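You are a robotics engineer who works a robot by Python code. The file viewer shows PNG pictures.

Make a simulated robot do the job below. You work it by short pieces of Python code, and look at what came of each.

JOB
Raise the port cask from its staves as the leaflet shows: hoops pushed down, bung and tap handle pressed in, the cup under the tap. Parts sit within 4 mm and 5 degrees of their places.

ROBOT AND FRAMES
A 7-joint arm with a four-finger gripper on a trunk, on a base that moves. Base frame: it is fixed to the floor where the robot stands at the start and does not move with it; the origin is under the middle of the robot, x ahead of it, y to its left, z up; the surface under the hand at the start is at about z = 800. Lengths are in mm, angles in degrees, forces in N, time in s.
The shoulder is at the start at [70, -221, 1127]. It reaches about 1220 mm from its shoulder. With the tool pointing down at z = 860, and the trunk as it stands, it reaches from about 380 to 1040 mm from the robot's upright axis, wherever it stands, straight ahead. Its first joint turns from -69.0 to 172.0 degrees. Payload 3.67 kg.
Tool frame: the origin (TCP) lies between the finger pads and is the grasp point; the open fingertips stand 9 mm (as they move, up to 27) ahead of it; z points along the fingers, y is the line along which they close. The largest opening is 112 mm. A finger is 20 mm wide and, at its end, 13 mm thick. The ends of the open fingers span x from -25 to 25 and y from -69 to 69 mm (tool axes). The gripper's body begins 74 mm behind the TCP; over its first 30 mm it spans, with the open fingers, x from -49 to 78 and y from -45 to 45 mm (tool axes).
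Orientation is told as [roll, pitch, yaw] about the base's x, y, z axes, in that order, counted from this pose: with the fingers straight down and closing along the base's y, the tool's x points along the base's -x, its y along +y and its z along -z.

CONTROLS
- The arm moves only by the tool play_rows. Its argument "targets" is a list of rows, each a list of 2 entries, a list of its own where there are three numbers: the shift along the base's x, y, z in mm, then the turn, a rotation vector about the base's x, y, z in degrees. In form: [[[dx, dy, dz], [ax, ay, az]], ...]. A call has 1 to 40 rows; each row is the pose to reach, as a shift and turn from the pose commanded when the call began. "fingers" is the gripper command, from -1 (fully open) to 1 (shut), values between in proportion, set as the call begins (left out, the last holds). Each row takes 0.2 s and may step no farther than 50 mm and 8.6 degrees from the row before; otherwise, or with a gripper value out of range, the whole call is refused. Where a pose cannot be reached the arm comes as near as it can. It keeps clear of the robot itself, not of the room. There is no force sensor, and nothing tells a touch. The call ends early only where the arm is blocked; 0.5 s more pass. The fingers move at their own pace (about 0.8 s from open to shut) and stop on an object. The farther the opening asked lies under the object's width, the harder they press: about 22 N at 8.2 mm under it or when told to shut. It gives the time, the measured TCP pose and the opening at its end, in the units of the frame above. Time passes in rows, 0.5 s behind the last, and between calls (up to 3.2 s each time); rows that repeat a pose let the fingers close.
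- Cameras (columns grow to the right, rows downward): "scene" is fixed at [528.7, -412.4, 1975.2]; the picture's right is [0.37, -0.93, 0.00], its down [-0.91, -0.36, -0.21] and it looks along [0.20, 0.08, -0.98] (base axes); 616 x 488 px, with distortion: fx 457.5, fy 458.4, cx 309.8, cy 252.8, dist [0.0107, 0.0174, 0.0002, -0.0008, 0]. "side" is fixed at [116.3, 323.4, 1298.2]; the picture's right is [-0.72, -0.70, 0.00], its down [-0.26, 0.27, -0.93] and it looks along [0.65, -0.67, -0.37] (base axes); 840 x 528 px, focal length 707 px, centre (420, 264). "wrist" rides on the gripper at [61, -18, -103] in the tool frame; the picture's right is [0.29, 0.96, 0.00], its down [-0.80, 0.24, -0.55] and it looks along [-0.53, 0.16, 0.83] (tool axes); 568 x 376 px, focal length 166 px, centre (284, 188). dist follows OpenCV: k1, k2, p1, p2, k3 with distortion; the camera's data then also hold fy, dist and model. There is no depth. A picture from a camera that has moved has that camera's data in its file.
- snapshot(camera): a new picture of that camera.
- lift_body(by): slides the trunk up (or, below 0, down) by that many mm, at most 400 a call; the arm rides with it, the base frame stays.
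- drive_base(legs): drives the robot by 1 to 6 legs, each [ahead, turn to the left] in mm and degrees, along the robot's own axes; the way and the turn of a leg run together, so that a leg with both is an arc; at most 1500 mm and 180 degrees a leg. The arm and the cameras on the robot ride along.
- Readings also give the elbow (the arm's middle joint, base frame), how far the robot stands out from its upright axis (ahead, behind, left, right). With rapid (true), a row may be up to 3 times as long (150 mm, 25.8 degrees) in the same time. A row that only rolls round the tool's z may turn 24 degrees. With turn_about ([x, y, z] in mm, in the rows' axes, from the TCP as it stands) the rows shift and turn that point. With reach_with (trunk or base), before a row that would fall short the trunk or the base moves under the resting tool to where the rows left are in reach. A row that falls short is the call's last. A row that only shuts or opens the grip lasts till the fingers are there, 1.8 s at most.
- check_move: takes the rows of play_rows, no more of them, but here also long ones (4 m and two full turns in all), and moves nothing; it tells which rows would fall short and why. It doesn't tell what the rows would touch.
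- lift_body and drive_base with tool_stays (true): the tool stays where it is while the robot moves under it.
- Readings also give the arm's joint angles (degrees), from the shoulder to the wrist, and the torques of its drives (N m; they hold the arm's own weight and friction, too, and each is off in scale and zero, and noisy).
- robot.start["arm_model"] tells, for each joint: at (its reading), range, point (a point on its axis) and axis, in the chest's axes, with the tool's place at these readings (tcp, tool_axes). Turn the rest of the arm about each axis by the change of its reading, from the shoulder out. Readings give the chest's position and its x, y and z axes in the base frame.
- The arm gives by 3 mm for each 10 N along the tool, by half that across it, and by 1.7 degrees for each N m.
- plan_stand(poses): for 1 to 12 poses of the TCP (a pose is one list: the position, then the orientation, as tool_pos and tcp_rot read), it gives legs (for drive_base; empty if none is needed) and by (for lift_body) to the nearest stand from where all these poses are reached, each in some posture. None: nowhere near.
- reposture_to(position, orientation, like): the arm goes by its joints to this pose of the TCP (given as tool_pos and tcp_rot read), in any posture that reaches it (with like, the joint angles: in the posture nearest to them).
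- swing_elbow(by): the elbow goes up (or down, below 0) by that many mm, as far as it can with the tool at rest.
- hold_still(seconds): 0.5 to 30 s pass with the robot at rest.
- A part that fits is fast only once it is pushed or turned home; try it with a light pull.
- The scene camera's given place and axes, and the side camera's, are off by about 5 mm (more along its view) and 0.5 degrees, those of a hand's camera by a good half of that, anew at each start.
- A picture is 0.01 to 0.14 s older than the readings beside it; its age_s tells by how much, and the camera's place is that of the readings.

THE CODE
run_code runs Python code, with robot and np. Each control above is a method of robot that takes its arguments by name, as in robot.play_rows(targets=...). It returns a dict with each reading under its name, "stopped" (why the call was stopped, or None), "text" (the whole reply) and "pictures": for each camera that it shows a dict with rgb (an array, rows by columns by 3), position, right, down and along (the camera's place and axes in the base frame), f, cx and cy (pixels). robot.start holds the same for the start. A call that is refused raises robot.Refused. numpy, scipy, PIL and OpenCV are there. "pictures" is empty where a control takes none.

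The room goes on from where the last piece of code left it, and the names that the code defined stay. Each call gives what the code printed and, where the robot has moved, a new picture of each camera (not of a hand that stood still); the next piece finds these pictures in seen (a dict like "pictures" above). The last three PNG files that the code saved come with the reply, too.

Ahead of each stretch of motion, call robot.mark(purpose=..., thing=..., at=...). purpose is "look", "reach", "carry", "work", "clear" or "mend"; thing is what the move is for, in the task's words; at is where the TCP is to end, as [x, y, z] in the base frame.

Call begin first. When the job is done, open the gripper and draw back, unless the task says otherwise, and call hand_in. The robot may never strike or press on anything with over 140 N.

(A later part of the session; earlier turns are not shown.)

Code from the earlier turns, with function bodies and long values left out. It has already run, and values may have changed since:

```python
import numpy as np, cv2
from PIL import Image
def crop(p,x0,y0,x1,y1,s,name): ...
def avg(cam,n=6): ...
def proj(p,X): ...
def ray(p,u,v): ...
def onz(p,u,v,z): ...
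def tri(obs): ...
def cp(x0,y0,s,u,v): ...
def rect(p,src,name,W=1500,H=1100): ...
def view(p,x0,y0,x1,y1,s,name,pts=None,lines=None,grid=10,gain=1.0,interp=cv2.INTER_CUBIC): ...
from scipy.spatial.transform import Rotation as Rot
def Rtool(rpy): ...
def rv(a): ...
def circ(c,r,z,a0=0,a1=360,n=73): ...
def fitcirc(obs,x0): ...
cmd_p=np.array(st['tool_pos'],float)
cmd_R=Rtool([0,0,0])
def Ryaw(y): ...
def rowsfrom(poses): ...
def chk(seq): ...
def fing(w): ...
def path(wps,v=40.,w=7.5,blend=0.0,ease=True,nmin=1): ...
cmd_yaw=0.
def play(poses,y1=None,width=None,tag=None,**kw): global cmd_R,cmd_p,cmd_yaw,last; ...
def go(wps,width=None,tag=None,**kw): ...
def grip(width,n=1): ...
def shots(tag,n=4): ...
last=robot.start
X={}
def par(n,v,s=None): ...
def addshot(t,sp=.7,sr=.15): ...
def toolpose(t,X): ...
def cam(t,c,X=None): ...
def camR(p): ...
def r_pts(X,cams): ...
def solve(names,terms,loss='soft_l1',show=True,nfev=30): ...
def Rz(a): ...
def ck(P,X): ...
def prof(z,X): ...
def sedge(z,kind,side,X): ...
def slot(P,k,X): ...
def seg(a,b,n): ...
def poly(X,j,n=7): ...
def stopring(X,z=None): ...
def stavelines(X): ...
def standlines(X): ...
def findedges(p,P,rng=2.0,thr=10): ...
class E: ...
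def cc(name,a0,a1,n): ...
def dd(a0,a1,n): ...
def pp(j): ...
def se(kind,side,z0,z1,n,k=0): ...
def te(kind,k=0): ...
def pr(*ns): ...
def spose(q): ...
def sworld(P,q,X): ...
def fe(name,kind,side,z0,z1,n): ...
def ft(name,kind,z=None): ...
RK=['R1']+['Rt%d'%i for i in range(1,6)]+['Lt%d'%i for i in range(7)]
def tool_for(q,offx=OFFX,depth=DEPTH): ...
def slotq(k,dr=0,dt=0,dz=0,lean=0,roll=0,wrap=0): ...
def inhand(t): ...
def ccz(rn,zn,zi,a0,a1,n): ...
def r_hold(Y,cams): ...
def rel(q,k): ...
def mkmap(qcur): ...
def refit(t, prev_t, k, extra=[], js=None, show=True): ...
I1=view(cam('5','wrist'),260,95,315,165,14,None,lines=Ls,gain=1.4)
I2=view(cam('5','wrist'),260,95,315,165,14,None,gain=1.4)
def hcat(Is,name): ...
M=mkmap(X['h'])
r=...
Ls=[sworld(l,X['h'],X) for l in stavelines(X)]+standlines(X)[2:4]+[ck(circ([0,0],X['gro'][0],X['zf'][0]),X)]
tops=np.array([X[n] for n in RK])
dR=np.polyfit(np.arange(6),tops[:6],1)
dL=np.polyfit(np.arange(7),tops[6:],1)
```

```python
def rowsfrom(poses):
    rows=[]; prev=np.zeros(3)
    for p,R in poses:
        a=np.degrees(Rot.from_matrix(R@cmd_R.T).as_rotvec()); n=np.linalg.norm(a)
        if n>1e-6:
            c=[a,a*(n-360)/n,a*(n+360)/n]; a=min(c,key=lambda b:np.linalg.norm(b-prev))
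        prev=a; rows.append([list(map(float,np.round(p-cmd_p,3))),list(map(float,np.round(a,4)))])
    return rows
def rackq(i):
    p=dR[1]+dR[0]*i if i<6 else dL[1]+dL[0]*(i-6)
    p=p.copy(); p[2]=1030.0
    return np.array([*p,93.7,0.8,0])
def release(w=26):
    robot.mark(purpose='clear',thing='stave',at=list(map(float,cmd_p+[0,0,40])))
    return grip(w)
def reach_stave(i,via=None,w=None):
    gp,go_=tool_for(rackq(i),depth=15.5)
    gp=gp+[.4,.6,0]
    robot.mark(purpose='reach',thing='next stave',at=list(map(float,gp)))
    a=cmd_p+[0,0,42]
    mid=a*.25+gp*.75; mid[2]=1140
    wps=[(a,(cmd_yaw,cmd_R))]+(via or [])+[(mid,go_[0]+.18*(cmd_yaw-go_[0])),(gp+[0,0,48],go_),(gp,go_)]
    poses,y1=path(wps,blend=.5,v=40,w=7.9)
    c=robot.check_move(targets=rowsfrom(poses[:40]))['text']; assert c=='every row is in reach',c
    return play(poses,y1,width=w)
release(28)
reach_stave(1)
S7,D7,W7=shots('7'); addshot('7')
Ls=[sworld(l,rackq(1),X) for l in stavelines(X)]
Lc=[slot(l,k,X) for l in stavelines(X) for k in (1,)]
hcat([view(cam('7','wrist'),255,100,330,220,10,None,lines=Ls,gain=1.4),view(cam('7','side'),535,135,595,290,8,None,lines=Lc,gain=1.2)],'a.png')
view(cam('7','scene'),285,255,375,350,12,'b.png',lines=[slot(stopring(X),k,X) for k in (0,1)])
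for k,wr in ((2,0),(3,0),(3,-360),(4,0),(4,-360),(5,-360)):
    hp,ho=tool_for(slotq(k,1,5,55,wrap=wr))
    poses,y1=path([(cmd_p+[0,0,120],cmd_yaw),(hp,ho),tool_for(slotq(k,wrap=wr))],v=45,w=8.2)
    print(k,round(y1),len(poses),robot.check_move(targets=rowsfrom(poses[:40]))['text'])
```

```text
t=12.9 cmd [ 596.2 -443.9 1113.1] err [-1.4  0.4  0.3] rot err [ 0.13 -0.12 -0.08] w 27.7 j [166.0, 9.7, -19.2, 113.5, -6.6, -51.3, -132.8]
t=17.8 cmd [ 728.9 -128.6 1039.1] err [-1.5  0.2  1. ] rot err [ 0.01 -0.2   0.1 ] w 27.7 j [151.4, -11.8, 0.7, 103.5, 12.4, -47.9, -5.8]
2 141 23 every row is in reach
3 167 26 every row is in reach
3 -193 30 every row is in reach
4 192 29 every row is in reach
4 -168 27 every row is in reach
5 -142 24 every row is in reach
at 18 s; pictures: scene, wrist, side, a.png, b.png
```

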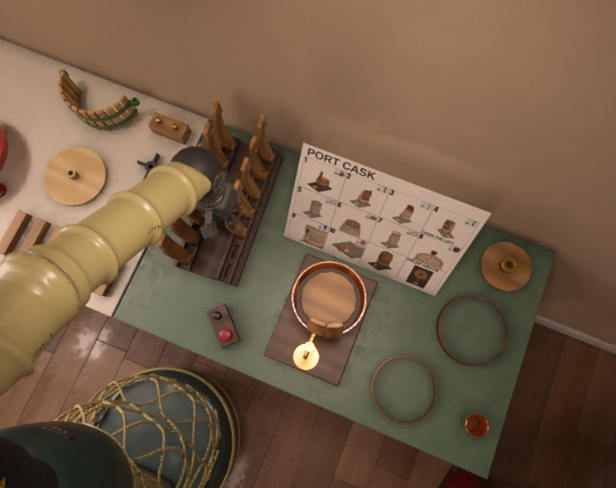

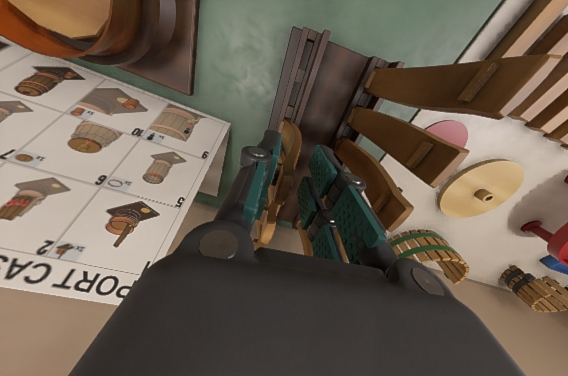

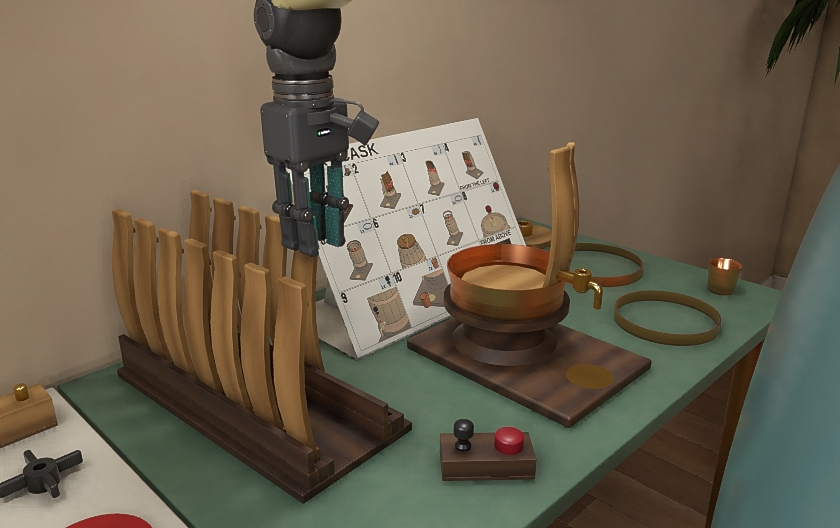

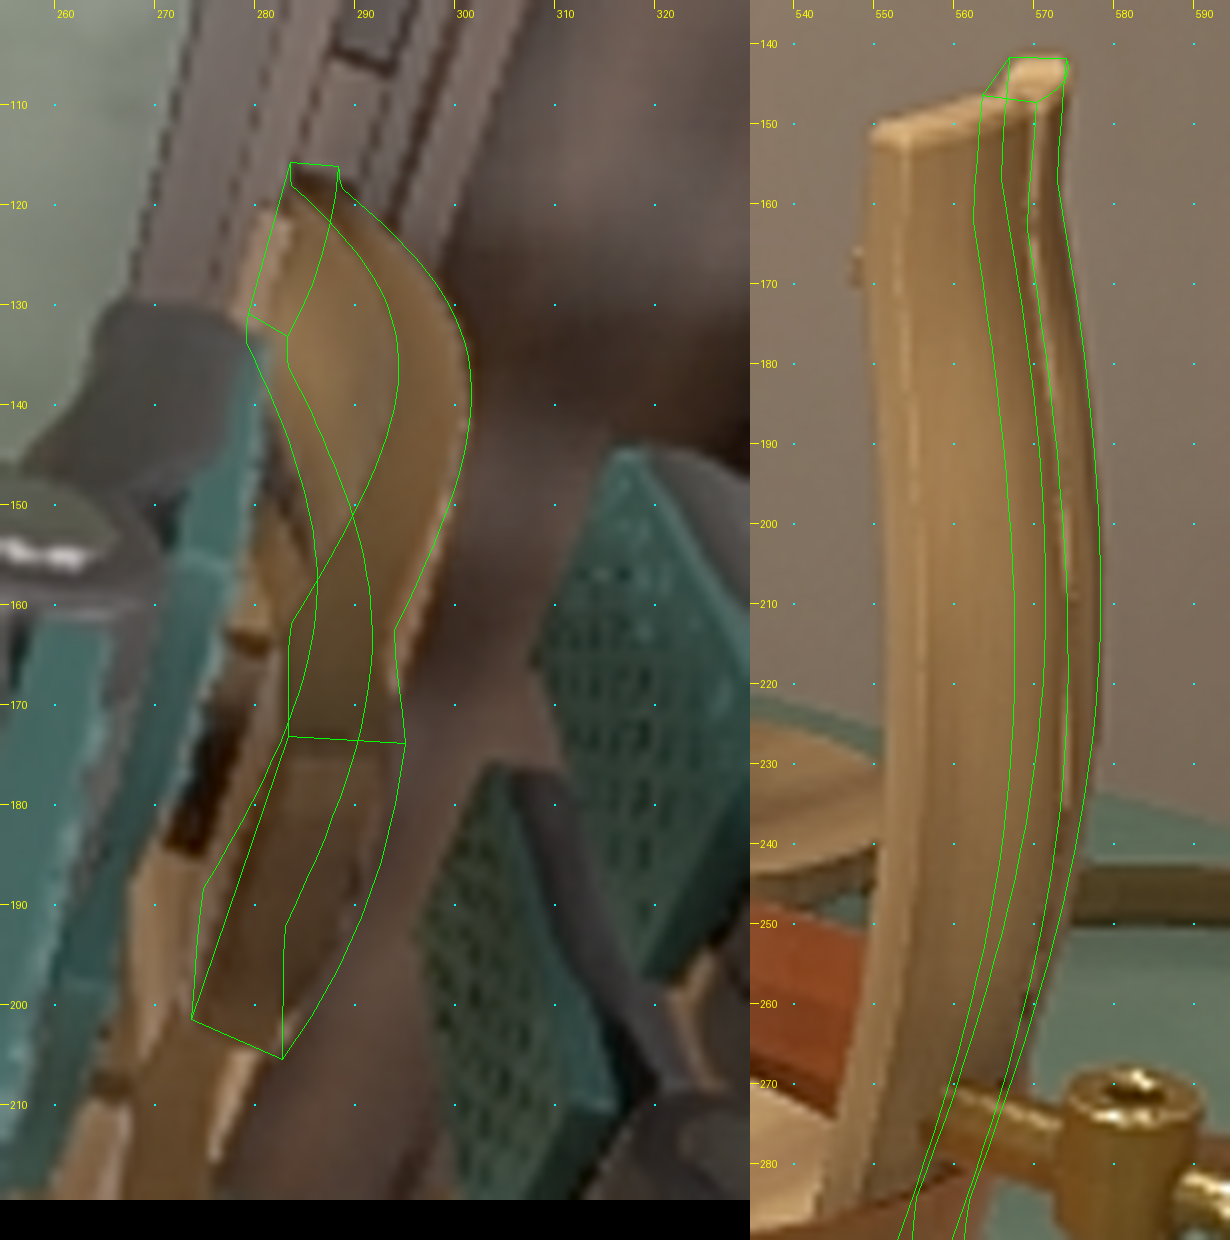

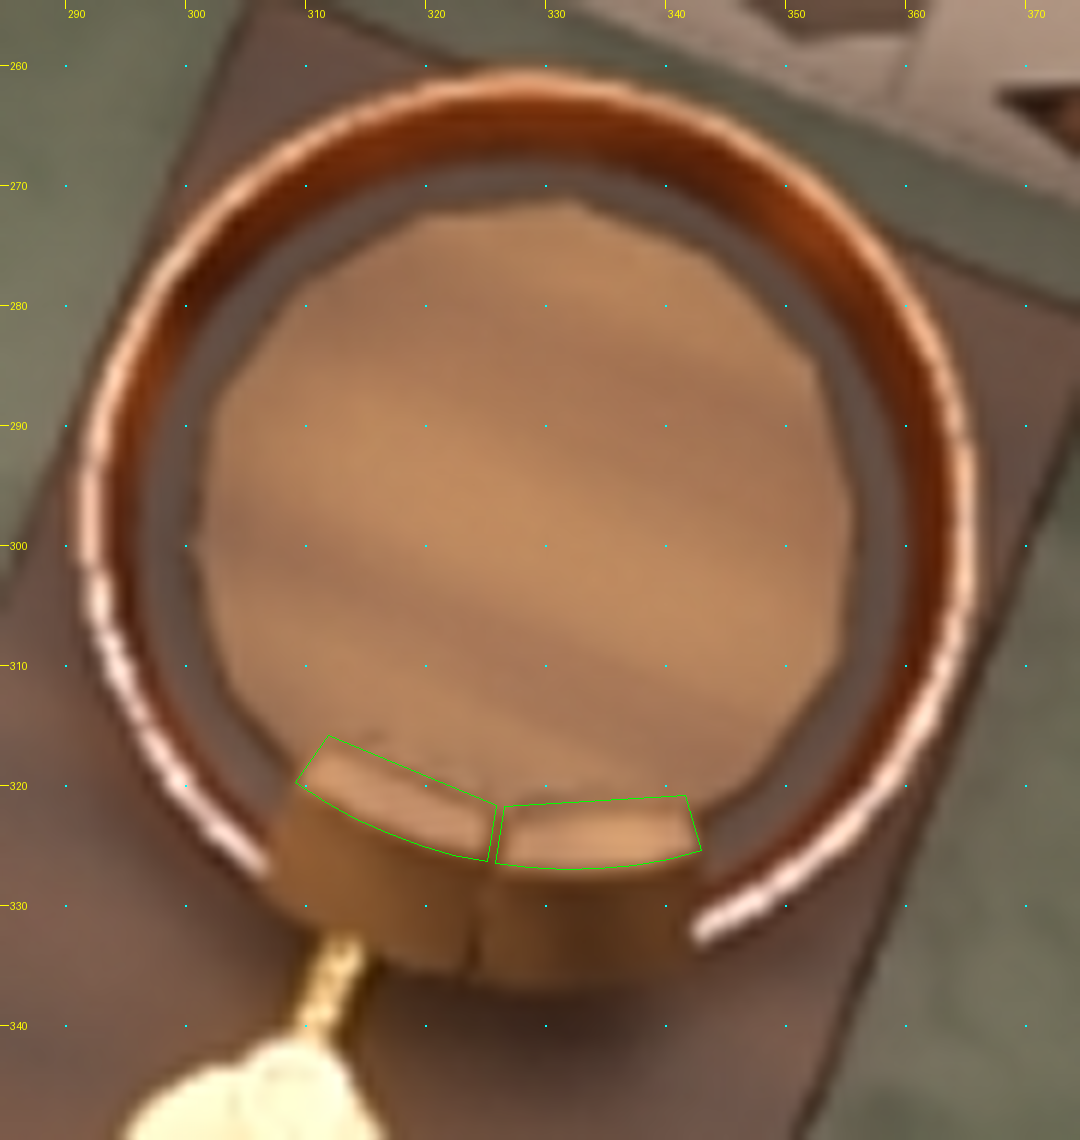

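```python
tp,tR=toolpose('6',X); p,R=spose(X['h']); Hp=tR.T@(p-tp); HR=tR.T@R
print(Hp,HR)
Hp=np.array([-13.2,-0.2,9.3])
def tool_hold(q):
    p,R=spose(q); Rt=R@HR.T
    return p-Rt@Hp,(q[3]-90,Rt)
def held(t,Y=None):
    tp,tR=toolpose(t,X if Y is None else Y); e=Rot.from_matrix(tR@HR).as_euler('ZYX',degrees=True)
    return np.array([*(tp+tR@Hp),e[0],e[1],-e[2]])
def side_edges(t,name,z0,z1,both=False):
    c=cam(t,'side'); out=[]
    cand=[('i',1),('o',1),('o',.5),('o',0),('o',-.5),('o',-1),('i',-1)]
    u=[proj(c,fe(name,a,b,110,110,1)(X))[0,0] for a,b in cand]
    sg=np.sign(u[0]+u[1]-u[-1]-u[-2])
    pick=[int(np.argmax(sg*np.array(u)))]+([int(np.argmin(sg*np.array(u)))] if both else [])
    for i in pick: out.append(E(t,'side',fe(name,*cand[i],z0,z1,16),.4,8))
    return out
def measure(t,k,js=None,sz=(45,185),use_side=True,both=False,extra=[]):
    addshot(t)
    if js is None: js=[(k+j)%14 for j in range(1,8)]
    par('h',held(t),[5,5,5,1.2,.7,.7])
    def r_h(Y,cams):
        tp,tR=toolpose(t,Y); return (tR.T@(Y['h'][:3]-tp)-Hp)/[1.2,.4,1.2]
    Es=[E(t,'wrist',pp(j)) for j in js]+[E(t,'wrist',fe('h','o',1,45,170,14),thr=6),E(t,'wrist',fe('h','i',1,30,100,8),thr=5)]+extra
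    if use_side: Es+=side_edges(t,'h',*sz,both=both)
    for rng in (1.8,1.4,1.2):
        for e in Es: e.find(rng)
        s=solve(['T'+t,'h'],Es+[r_h],show=False,nfev=6)
    tp,tR=toolpose(t,X)
    print('T',X['T'+t],'rms',np.sqrt(np.mean(s.fun**2)).round(2),'in hand',tR.T@(X['h'][:3]-tp)); print(rel(X['h'],k))
    Ls=[sworld(l,X['h'],X) for l in stavelines(X)]+standlines(X)[2:4]
    u,v=proj(cam(t,'side'),X['h'][:3])[0]
    hcat([view(cam(t,'wrist'),245,85,315,175,10,None,lines=Ls,gain=1.4),view(cam(t,'wrist'),260,100,310,150,10,None,gain=1.4),view(cam(t,'side'),u-40,v-25,u+35,v+185,5,None,lines=Ls,gain=1.2)],'a.png')
def carry(k,wrap,via,dz=27,dt=2.5,lift=70):
    robot.mark(purpose='carry',thing='stave %d'%k,at=list(map(float,tool_hold(slotq(k,wrap=wrap))[0])))
    a=tool_hold(slotq(k,0,dt+5,60,wrap=wrap)); b=tool_hold(slotq(k,.3,dt,dz,wrap=wrap))
    y0,y1=cmd_yaw,a[1][0]
    wps=[(cmd_p+[0,0,lift],(cmd_yaw,cmd_R))]+[(p,y0+f*(y1-y0)) for p,f in via]+[a,b]
    poses,y1=path(wps,blend=.5,v=40,w=7.9)
    c=robot.check_move(targets=rowsfrom(poses[:40]))['text']; assert c=='every row is in reach',c
    return poses,y1
def clearance(poses,placed,rack):
    # least distance of the held stave to standing staves, and foot height over the rim
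    from scipy.spatial import cKDTree
    z=np.linspace(0,X['stv'][5],56); S=np.vstack([sedge(z,k_,s_,X) for k_ in 'io' for s_ in (-1,-.5,0,.5,1)])
    O=[slot(S,k,X) for k in placed]; Rk=[sworld(S,rackq(i),X) for i in rack]
    rim=ck(np.vstack([circ([0,0],83,z_,n=200) for z_ in (930,)]+[circ([0,0],79,915,n=200),circ([0,0],88,885,n=200)]),X)
    a,b,c=X['lTL'],X['lTR'],X['lBL']; lf=np.array([a+(b-a)*i+(c-a)*j for i in np.linspace(0,1,60) for j in np.linspace(0,1,60)])
    T=[cKDTree(np.vstack(O)),cKDTree(np.vstack(Rk)) if Rk else None,cKDTree(rim),cKDTree(lf)]
    out=[]; pv=(cmd_p,cmd_R)
    for p,R in poses:
        for f in (.5,1):
            pp_=pv[0]+(p-pv[0])*f; RR=pv[1]@Rot.from_rotvec(Rot.from_matrix(pv[1].T@R).as_rotvec()*f).as_matrix()
            W=(S-[X['stv'][0]+X['stv'][1]/2,0,X['stv'][5]])@(RR@HR).T+pp_+RR@Hp
            out.append([t_.query(W)[0].min() if t_ else 999 for t_ in T])
        pv=(p,R)
    out=np.array(out); print('staves',out[:,0].round().astype(int)[-24:],'\nrim',out[:,2].round().astype(int)[-24:],'rack min',out[:,1].min().round(),'leaflet min',out[:,3].min().round())
    return out
grip(0)
poses,y1=carry(2,0,[([705,-200,1168],.1),([672,-340,1178],.5),([650,-440,1178],.88)])
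o=clearance(poses,[0,1],range(2,13)); assert o[:-6].min()>4
play(poses,y1)
shots('8'); measure('8',2,js=range(3,14),sz=(95,185))
```

```text
[-13.47  -0.28   9.  ] [[-0.01  1.   -0.  ]
 [ 1.    0.01  0.02]
 [ 0.02 -0.   -1.  ]]
t=18.5 cmd [ 728.9 -128.6 1039.1] err [-1.3 -0.2  0.7] rot err [ 0.01 -0.2  -0.  ] w 10.6 j [151.4, -11.8, 0.7, 103.5, 12.4, -47.9, -5.7]
staves [90 82 76 71 67 64 61 58 55 51 48 43 40 37 31 25 16  7  4  7  6  6  5  4] 
rim [20 20 20 21 24 29 34 40 47 54 61 68 65 59 52 46 39 32 25 19 10  6  5  3] rack min 14.0 leaflet min 92.0
t=24.2 cmd [ 622.  -465.6 1139.2] err [-1.2 -0.1  0.6] rot err [ 0.14  0.01 -0.25] w 10.4 j [168.7, 46.5, 9.2, 108.0, -50.5, -74.7, -121.1]
T [ 0.75  0.18 -0.19 -0.01 -0.12 -0.05] rms 0.67 in hand [-12.45  -0.18   9.45]
('foot r,t,z', array([ 2.2,  1.7, 26.8]), 'top', array([ 0. ,  3.4, 26.8]), 'yaw,lean,roll', array([ 1.07, -0.56,  0.46]))
at 24 s; pictures: scene, wrist, side, a.png
```

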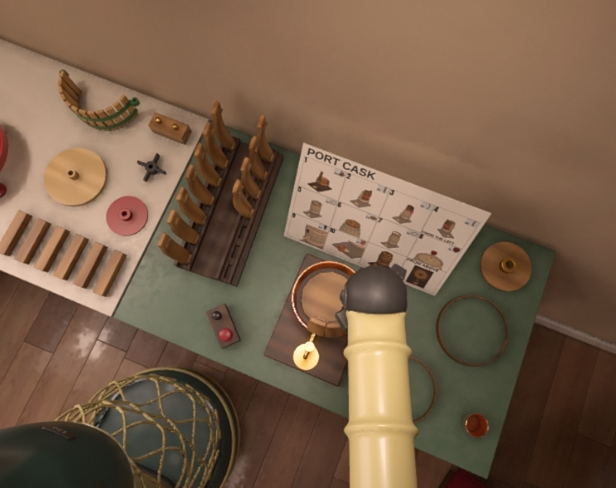

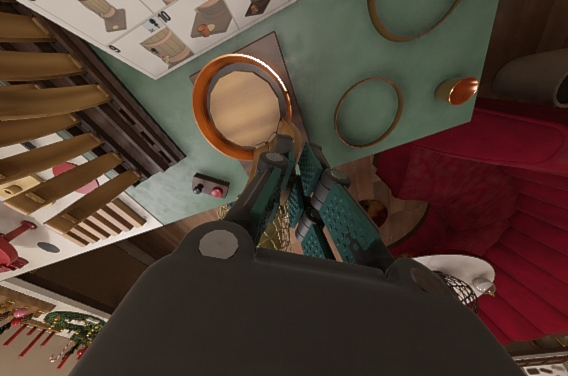

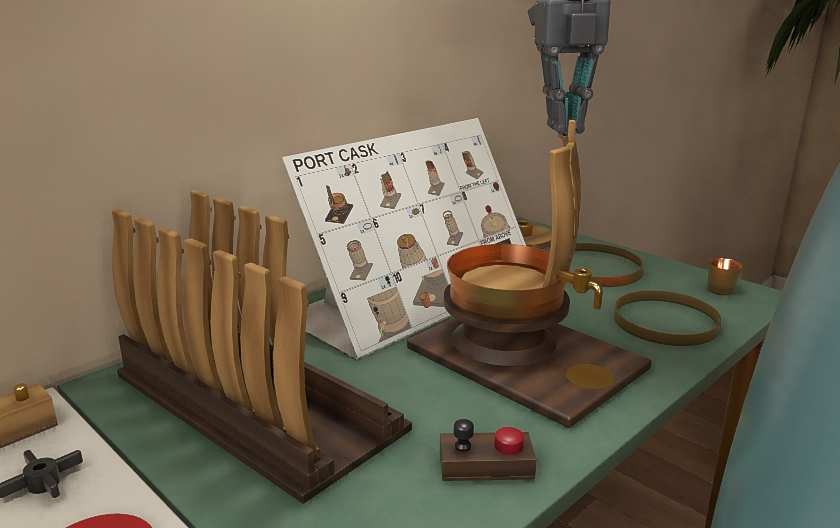

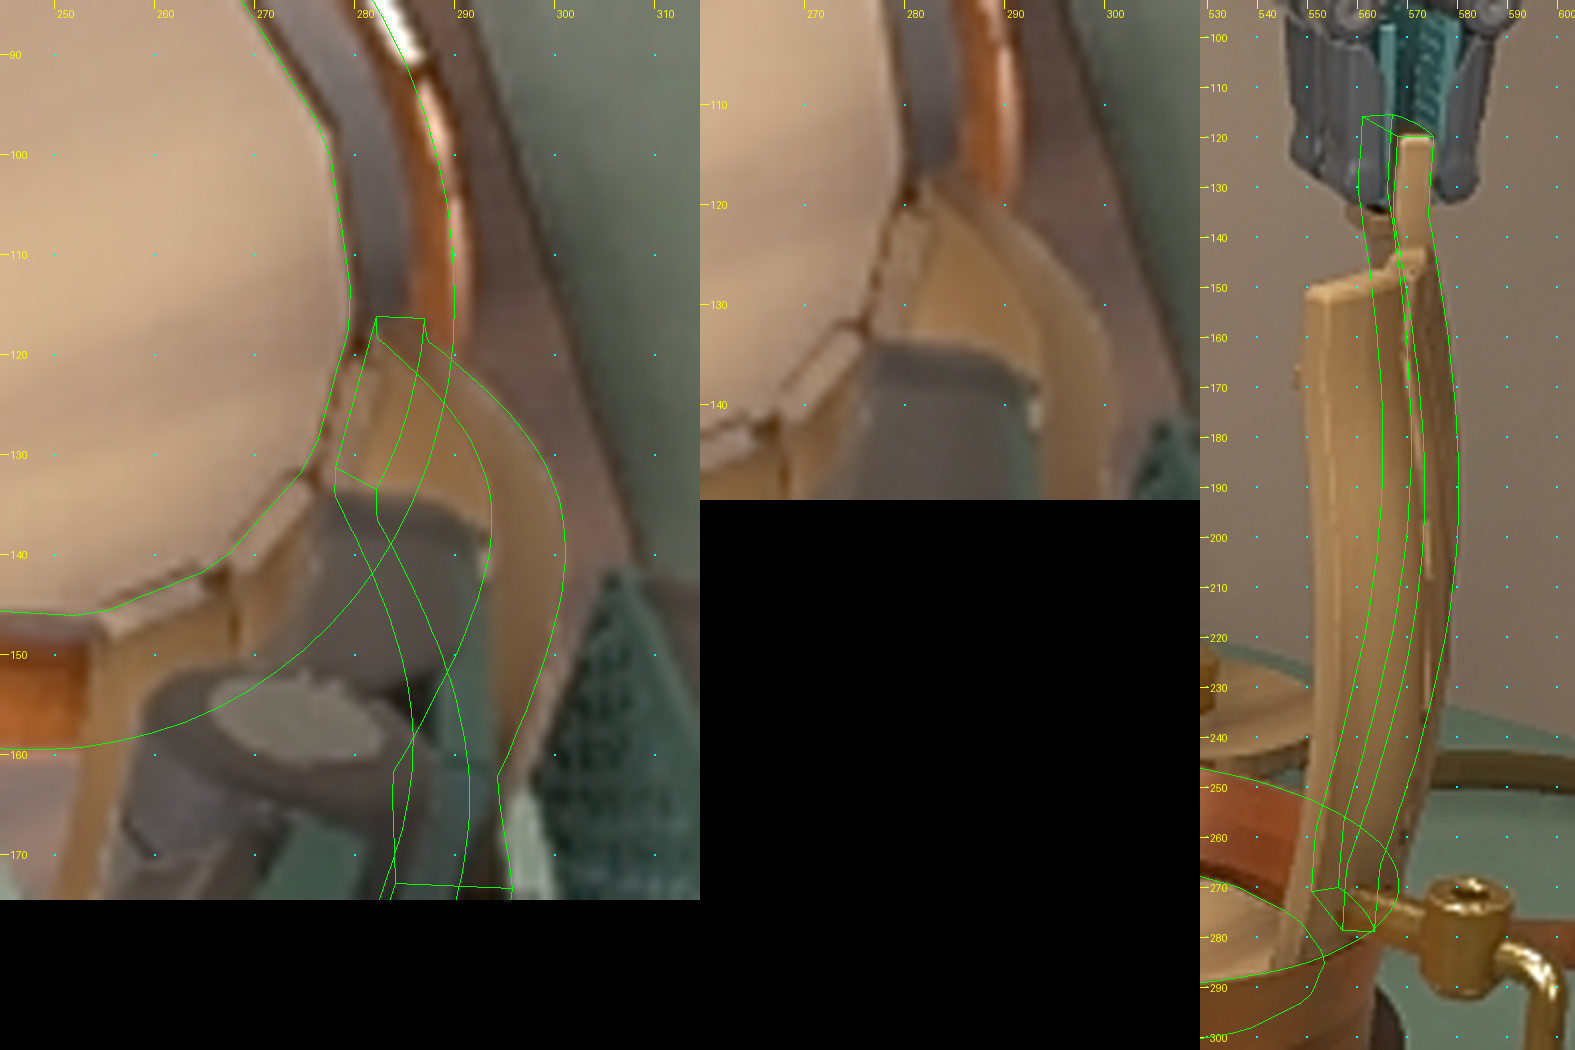

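```python
def insert(k,dt=.4,zend=-.8):
    M=mkmap(X['h']); print('from',rel(X['h'],k)[1])
    ps=[M(slotq(k,.7,dt+.7,22,.1)),M(slotq(k,.6,dt+.4,16,.15)),M(slotq(k,.3,dt+.2,8,.2)),M(slotq(k,.1,dt,2,.2)),M(slotq(k,0,dt,zend,.2))]
    return play([(a,b[1]) for a,b in ps],ps[-1][1][0])
insert(2)
shots('9'); measure('9',2,js=range(3,14),use_side=False)
```

```text
from [ 2.2  1.7 26.8]
t=26.2 cmd [ 619.  -464.5 1111.7] err [-2.8 -0.3  1.6] rot err [ 0.26  0.1  -0.07] w 10.4 j [168.4, 47.3, 7.7, 110.1, -51.9, -71.4, -119.2]
T [ 0.92  0.49 -0.23  0.06 -0.18 -0.03] rms 0.48 in hand [-13.07   0.08   8.58]
('foot r,t,z', array([-0.7,  0.6,  1. ]), 'top', array([ 1.2, -1.2,  0.9]), 'yaw,lean,roll', array([-0.91,  0.49, -0.46]))
at 26 s; pictures: scene, wrist, side, a.png
```

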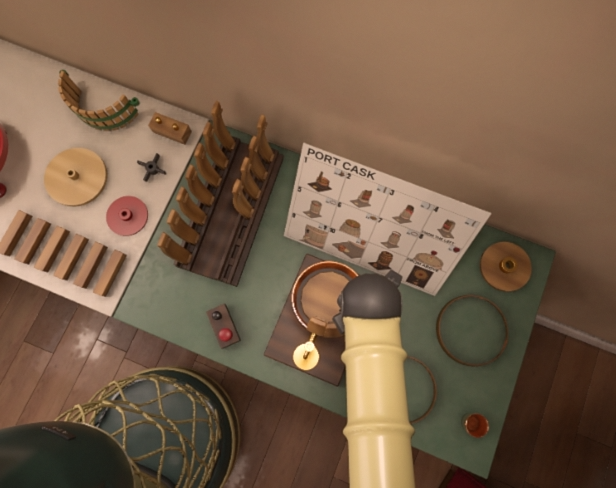

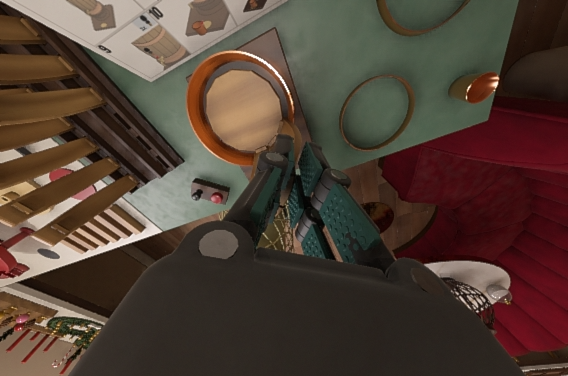

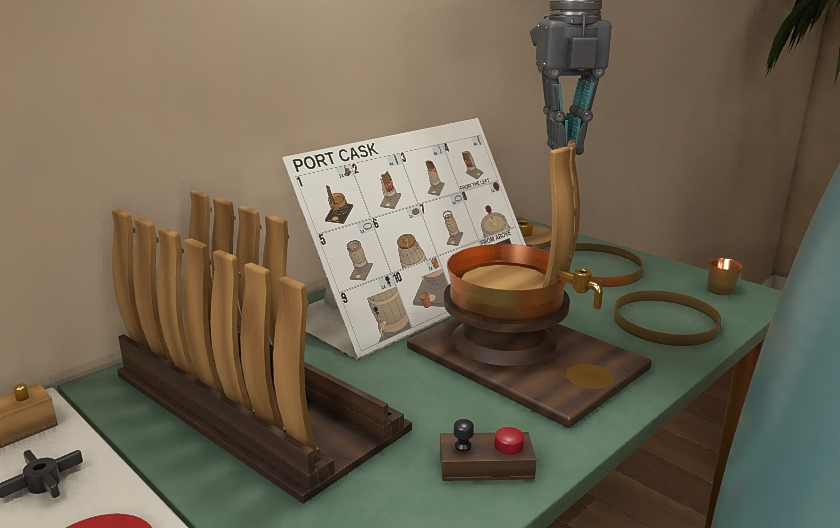

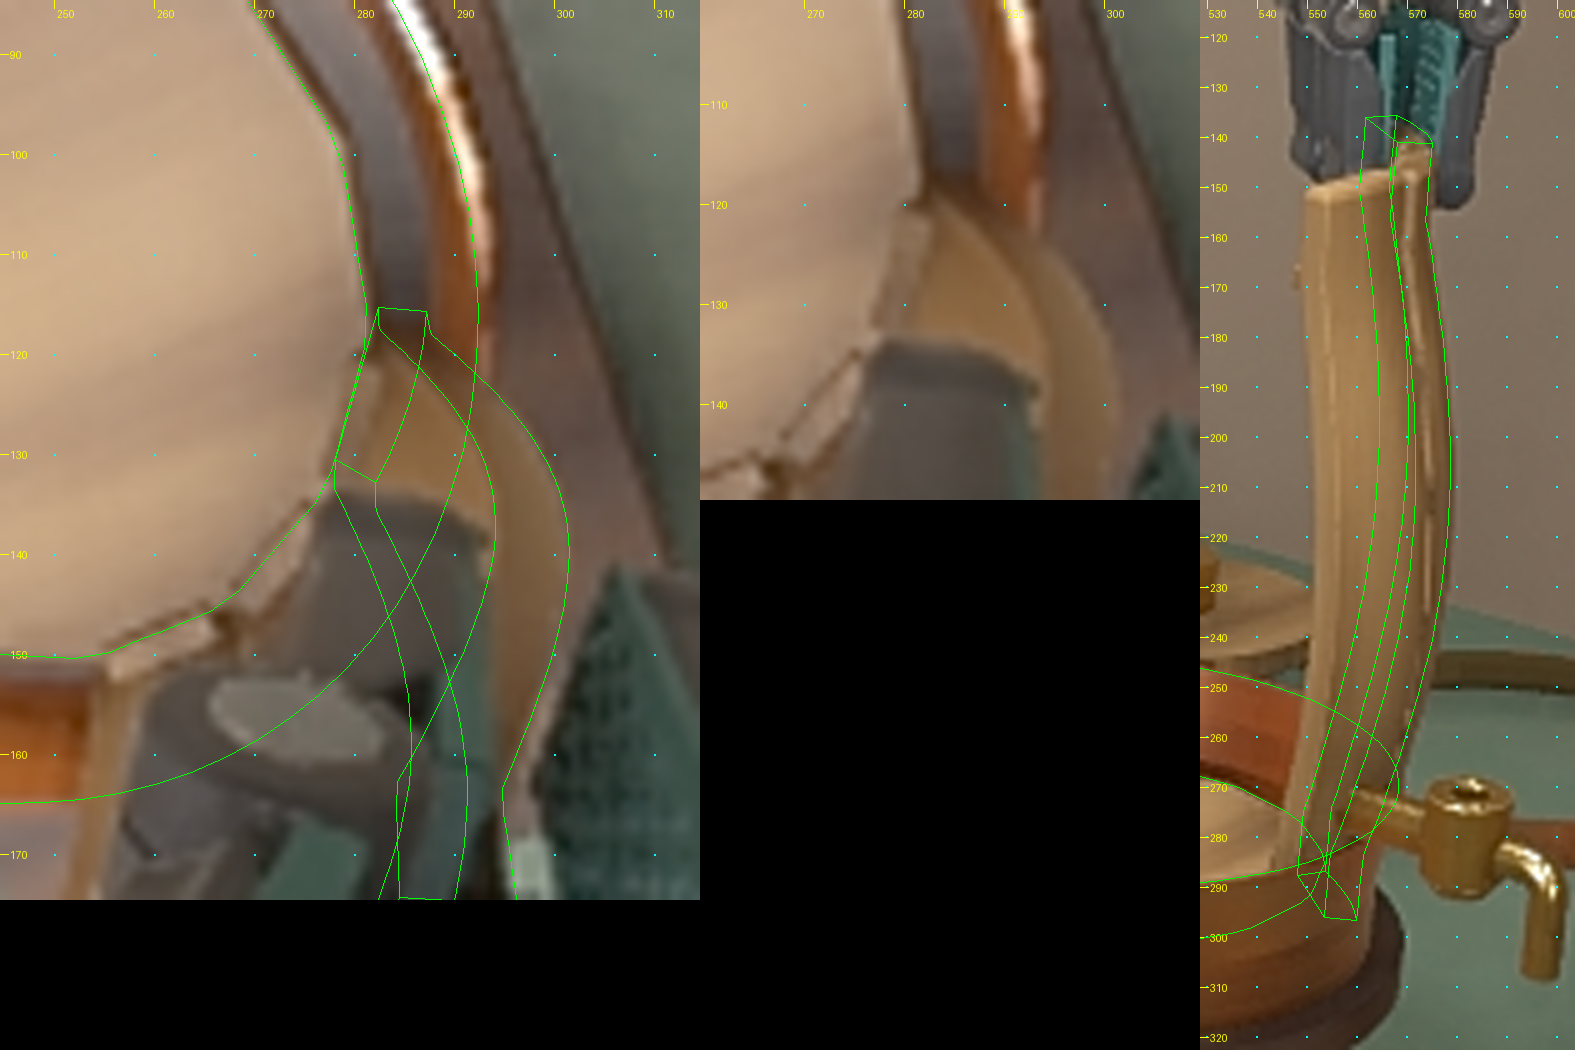

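```python
def check_all(t,i,ks):
    shots(t); addshot(t)
    Ls=[sworld(l,rackq(i),X) for l in stavelines(X)] if i is not None else None
    Lc=[slot(stopring(X),k,X) for k in ks]
    hcat([view(cam(t,'wrist'),262,105,322,220,7,None,lines=Ls,gain=1.4),view(cam(t,'scene'),285,245,378,345,7,None,lines=Lc,grid=0),view(cam(t,'side'),440,120,600,300,4,None,lines=Lc,gain=1.2,grid=0)],'b.png')
release(28); reach_stave(2); check_all('10',2,range(3))
```

```text
t=27.0 cmd [ 619.  -464.5 1111.7] err [-1.8 -0.3 -0.2] rot err [-0.15 -0.08 -0.07] w 27.6 j [168.5, 47.1, 7.6, 110.3, -52.3, -71.1, -119.0]
t=32.0 cmd [ 782.7 -125.2 1039.1] err [-2.4  0.7 -0.5] rot err [ 0.12 -0.29  0.  ] w 27.6 j [146.2, -5.2, 5.9, 95.1, 0.5, -50.6, 3.8]
at 32 s; pictures: scene, wrist, side, b.png
```

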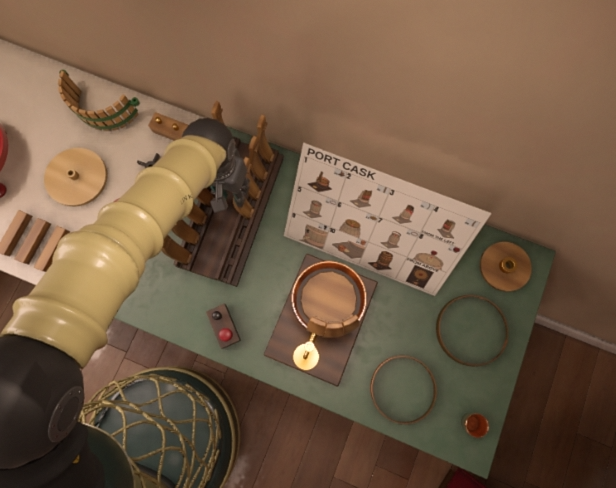

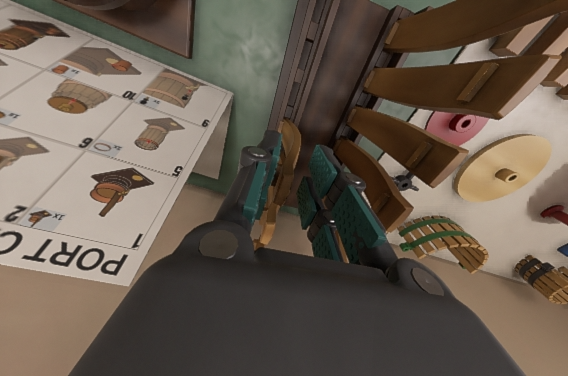

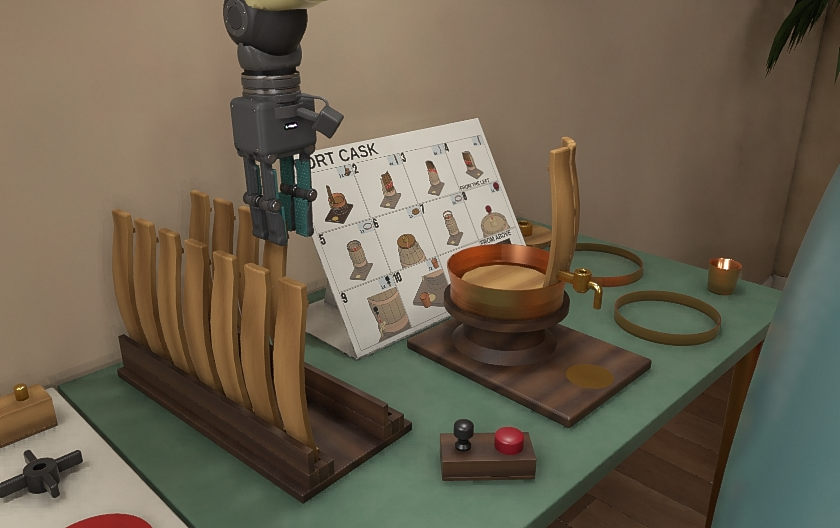

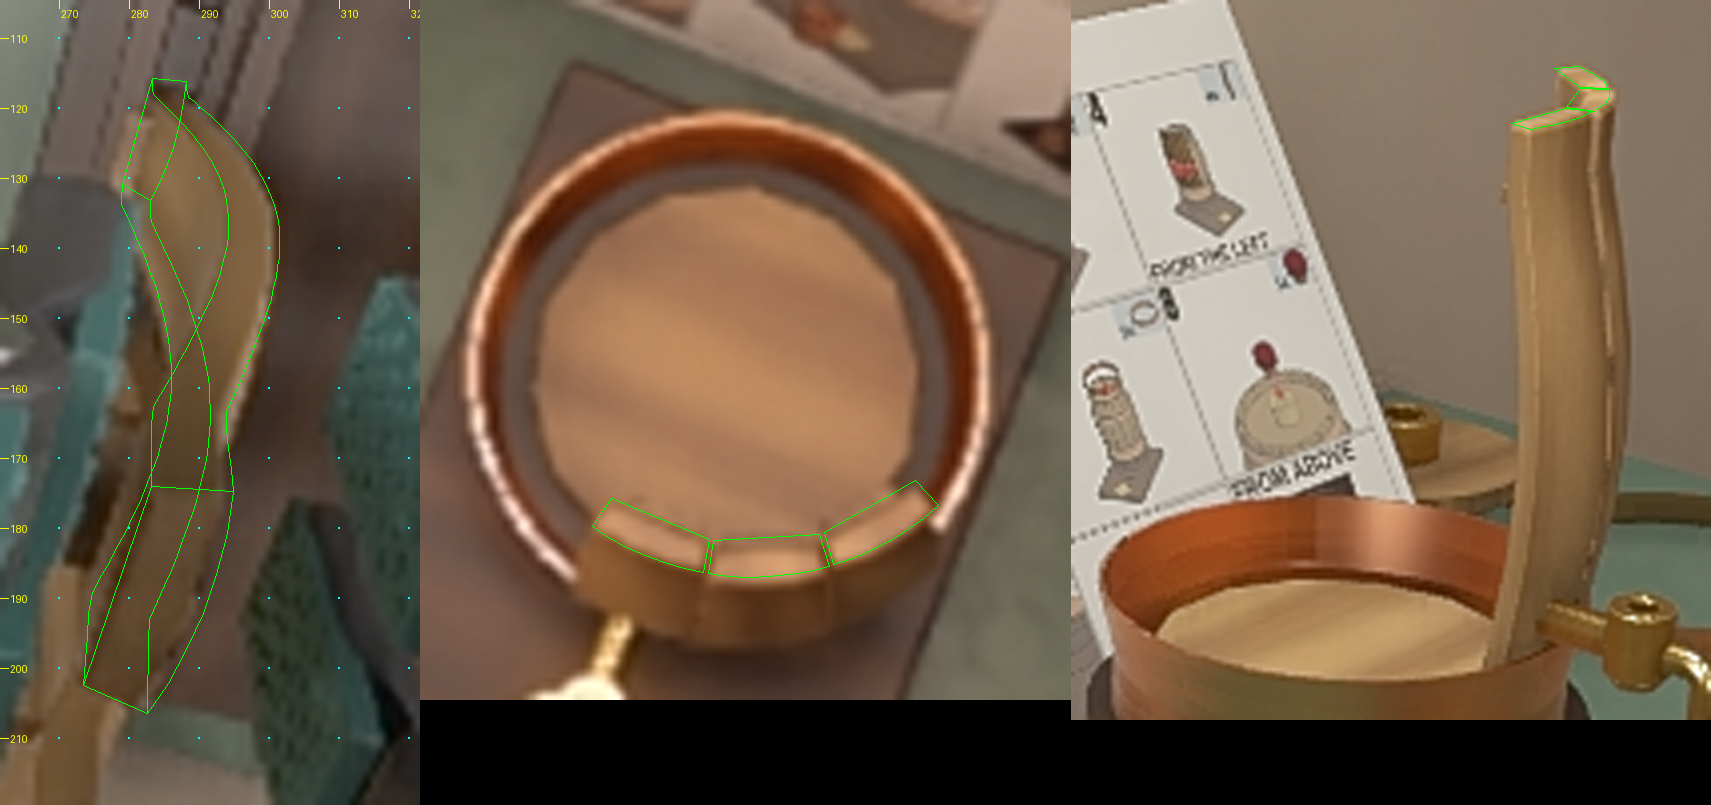

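```python
poses,y1=carry(3,0,[([735,-190,1168],.1),([680,-330,1178],.5),([665,-440,1178],.88)])
o=clearance(poses,range(3),range(3,13)); assert o[:-6].min()>4
grip(0); play(poses,y1)
shots('11'); measure('11',3,js=range(4,14),sz=(150,190))
```

```text
staves [83 80 77 74 70 66 62 57 53 50 49 45 39 32 26 18 11  3  4  7  6  6  5  4] 
rim [20 20 22 25 29 35 41 48 55 62 63 61 56 51 46 41 35 29 23 18 10  6  5  2] rack min 14.0 leaflet min 80.0
Traceback (most recent call last):
  File "code29", line 3, in <module>
    o=clearance(poses,range(3),range(3,13)); assert o[:-6].min()>4
                                                    ^^^^^^^^^^^^^^
AssertionError
at 32 s; pictures: scene, wrist, side
```

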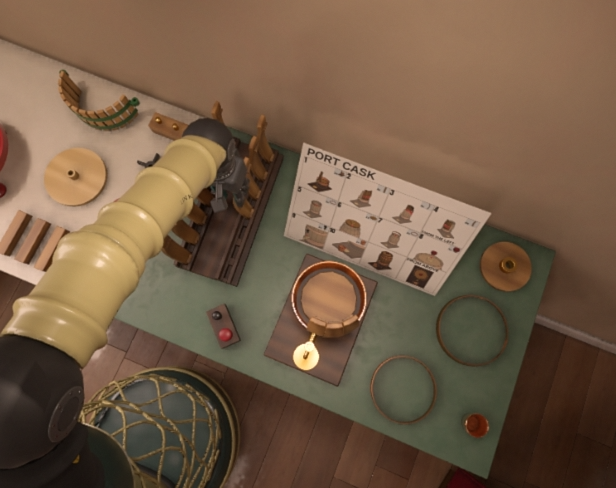

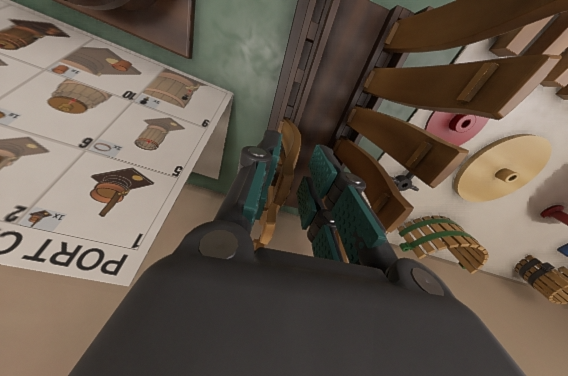

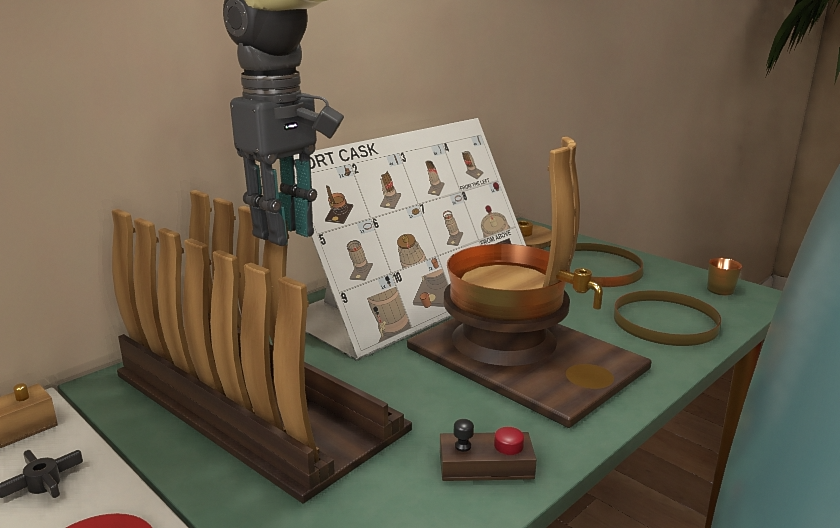

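```python
def carry(k,wrap,via,dz=27,dt=2.5,lift=70,pre=(-18,22)):
    robot.mark(purpose='carry',thing='stave %d'%k,at=list(map(float,tool_hold(slotq(k,wrap=wrap))[0])))
    a0=tool_hold(slotq(k,pre[0],pre[1],66,wrap=wrap)); a=tool_hold(slotq(k,0,dt+6,58,wrap=wrap)); b=tool_hold(slotq(k,-.3,dt,dz,wrap=wrap))
    y0,y1=cmd_yaw,a[1][0]
    wps=[(cmd_p+[0,0,lift],(cmd_yaw,cmd_R))]+[(p,y0+f*(y1-y0)) for p,f in via]+[(a0[0],y0+.96*(y1-y0)),a,b]
    poses,y1=path(wps,blend=.5,v=40,w=7.9)
    c=robot.check_move(targets=rowsfrom(poses[:40]))['text']; assert c=='every row is in reach',c
    return poses,y1
poses,y1=carry(3,0,[([735,-190,1168],.1),([685,-330,1178],.55)])
o=clearance(poses,range(3),range(3,13)); assert o[:-6].min()>4
grip(0); play(poses,y1)
shots('11'); measure('11',3,js=range(4,14),sz=(150,190))
```

```text
staves [97 92 89 86 82 78 74 70 65 62 60 59 53 46 39 31 23 18 13 12  9  7  5  4] 
rim [20 20 20 20 21 25 30 36 43 50 52 53 53 49 45 40 36 31 25 19 10  6  5  3] rack min 14.0 leaflet min 80.0
t=32.8 cmd [ 782.7 -125.2 1039.1] err [-2.1  0.4 -0.8] rot err [ 0.01 -0.2  -0.1 ] w 10.5 j [146.2, -5.3, 5.8, 95.1, 0.5, -50.6, 3.9]
t=38.5 cmd [ 653.5 -472.7 1139.2] err [-1.3  0.6 -0.4] rot err [ 0.05  0.19 -0.06] w 10.5 j [160.8, 54.0, 21.8, 103.7, -58.3, -82.4, -142.9]
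T [ 0.    0.   -0.4   0.   -0.08 -0.03] rms 0.36 in hand [-13.29  -0.18   9.38]
('foot r,t,z', array([ 2.1,  1.3, 26.4]), 'top', array([-0.2,  2. , 26.4]), 'yaw,lean,roll', array([ 0.56, -0.58,  0.21]))
at 38 s; pictures: scene, wrist, side, a.png
```

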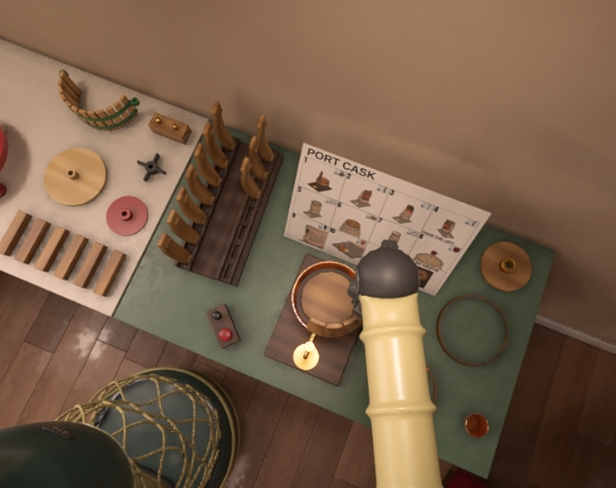

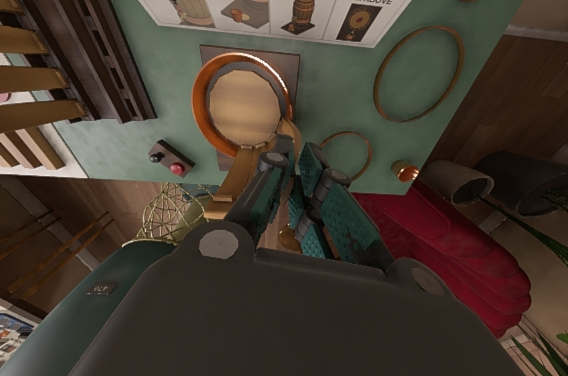

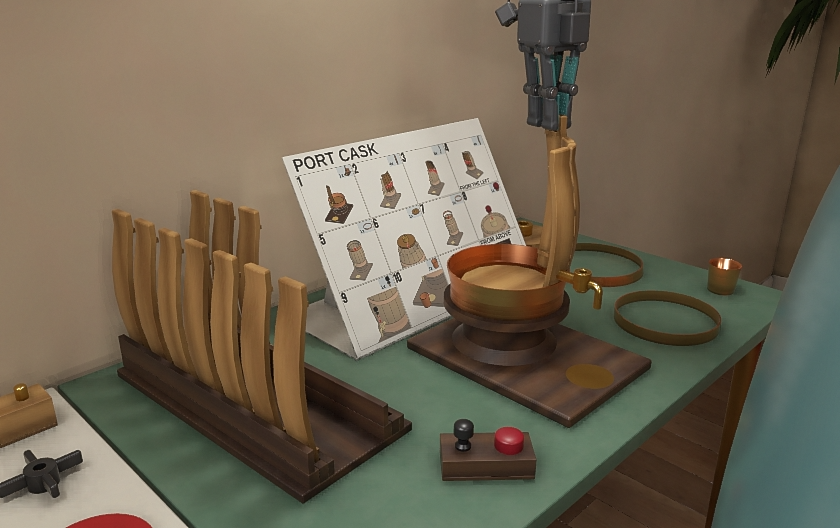

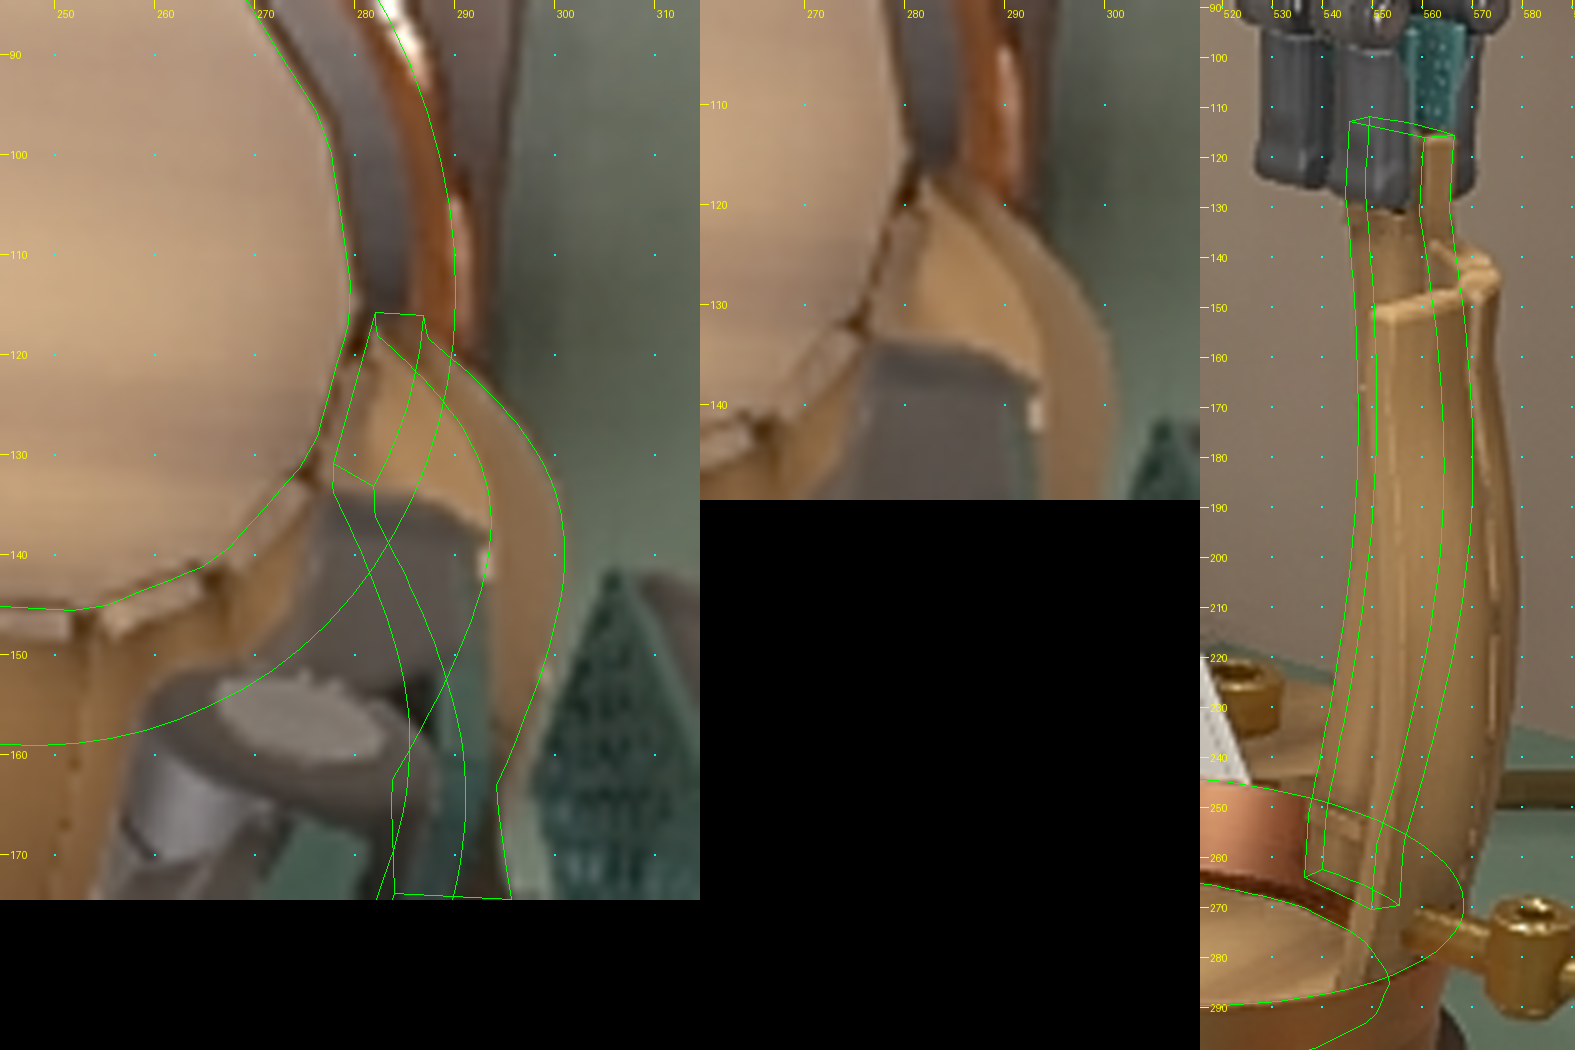

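```python
print(last['elbow'],last['stands out'])
HR=HR@rv([0,-.45,0])@Rz(.4)
def finish(k,t,nxt,js,**kw):
    insert(k)
    shots(t); measure(t,k,js=js,**kw)
    _,f,_,tp_,_,a=rel(X['h'],k)
    assert abs(f[2])<2.2 and abs(f[0])<2.5 and abs(f[1])<3, 'not seated'
    release(28); reach_stave(nxt); check_all(t+'r',nxt,range(k+1))
finish(3,'12',3,range(4,14),use_side=False)
```

```text
[203.8, -633.4, 1414.9] [742.0, 280.0, 300.0, 732.0]
from [ 2.1  1.3 26.4]
t=39.7 cmd [ 651.5 -473.5 1112.1] err [-2.7 -0.4  0.7] rot err [-0.24  0.17 -0.  ] w 10.5 j [160.3, 55.0, 20.6, 105.5, -59.6, -79.8, -141.6]
T [ 0.44  0.15 -0.49 -0.03 -0.1  -0.03] rms 0.35 in hand [-13.49  -0.04   8.72]
('foot r,t,z', array([-0.2,  0.8,  0.4]), 'top', array([ 0.5, -0.1,  0.4]), 'yaw,lean,roll', array([-0.33,  0.19, -0.23]))
t=40.3 cmd [ 651.5 -473.5 1112.1] err [-1.7 -1.3 -0.6] rot err [-0.15  0.15 -0.  ] w 27.6 j [160.3, 55.1, 20.6, 105.5, -59.6, -79.7, -141.5]
t=46.0 cmd [ 836.4 -121.7 1039.1] err [-2.6 -1.4 -0.6] rot err [-0.01  0.1  -0.  ] w 27.6 j [140.5, -1.4, 9.9, 85.9, -7.2, -55.2, 9.1]
at 46 s; pictures: scene, wrist, side, a.png, b.png
```

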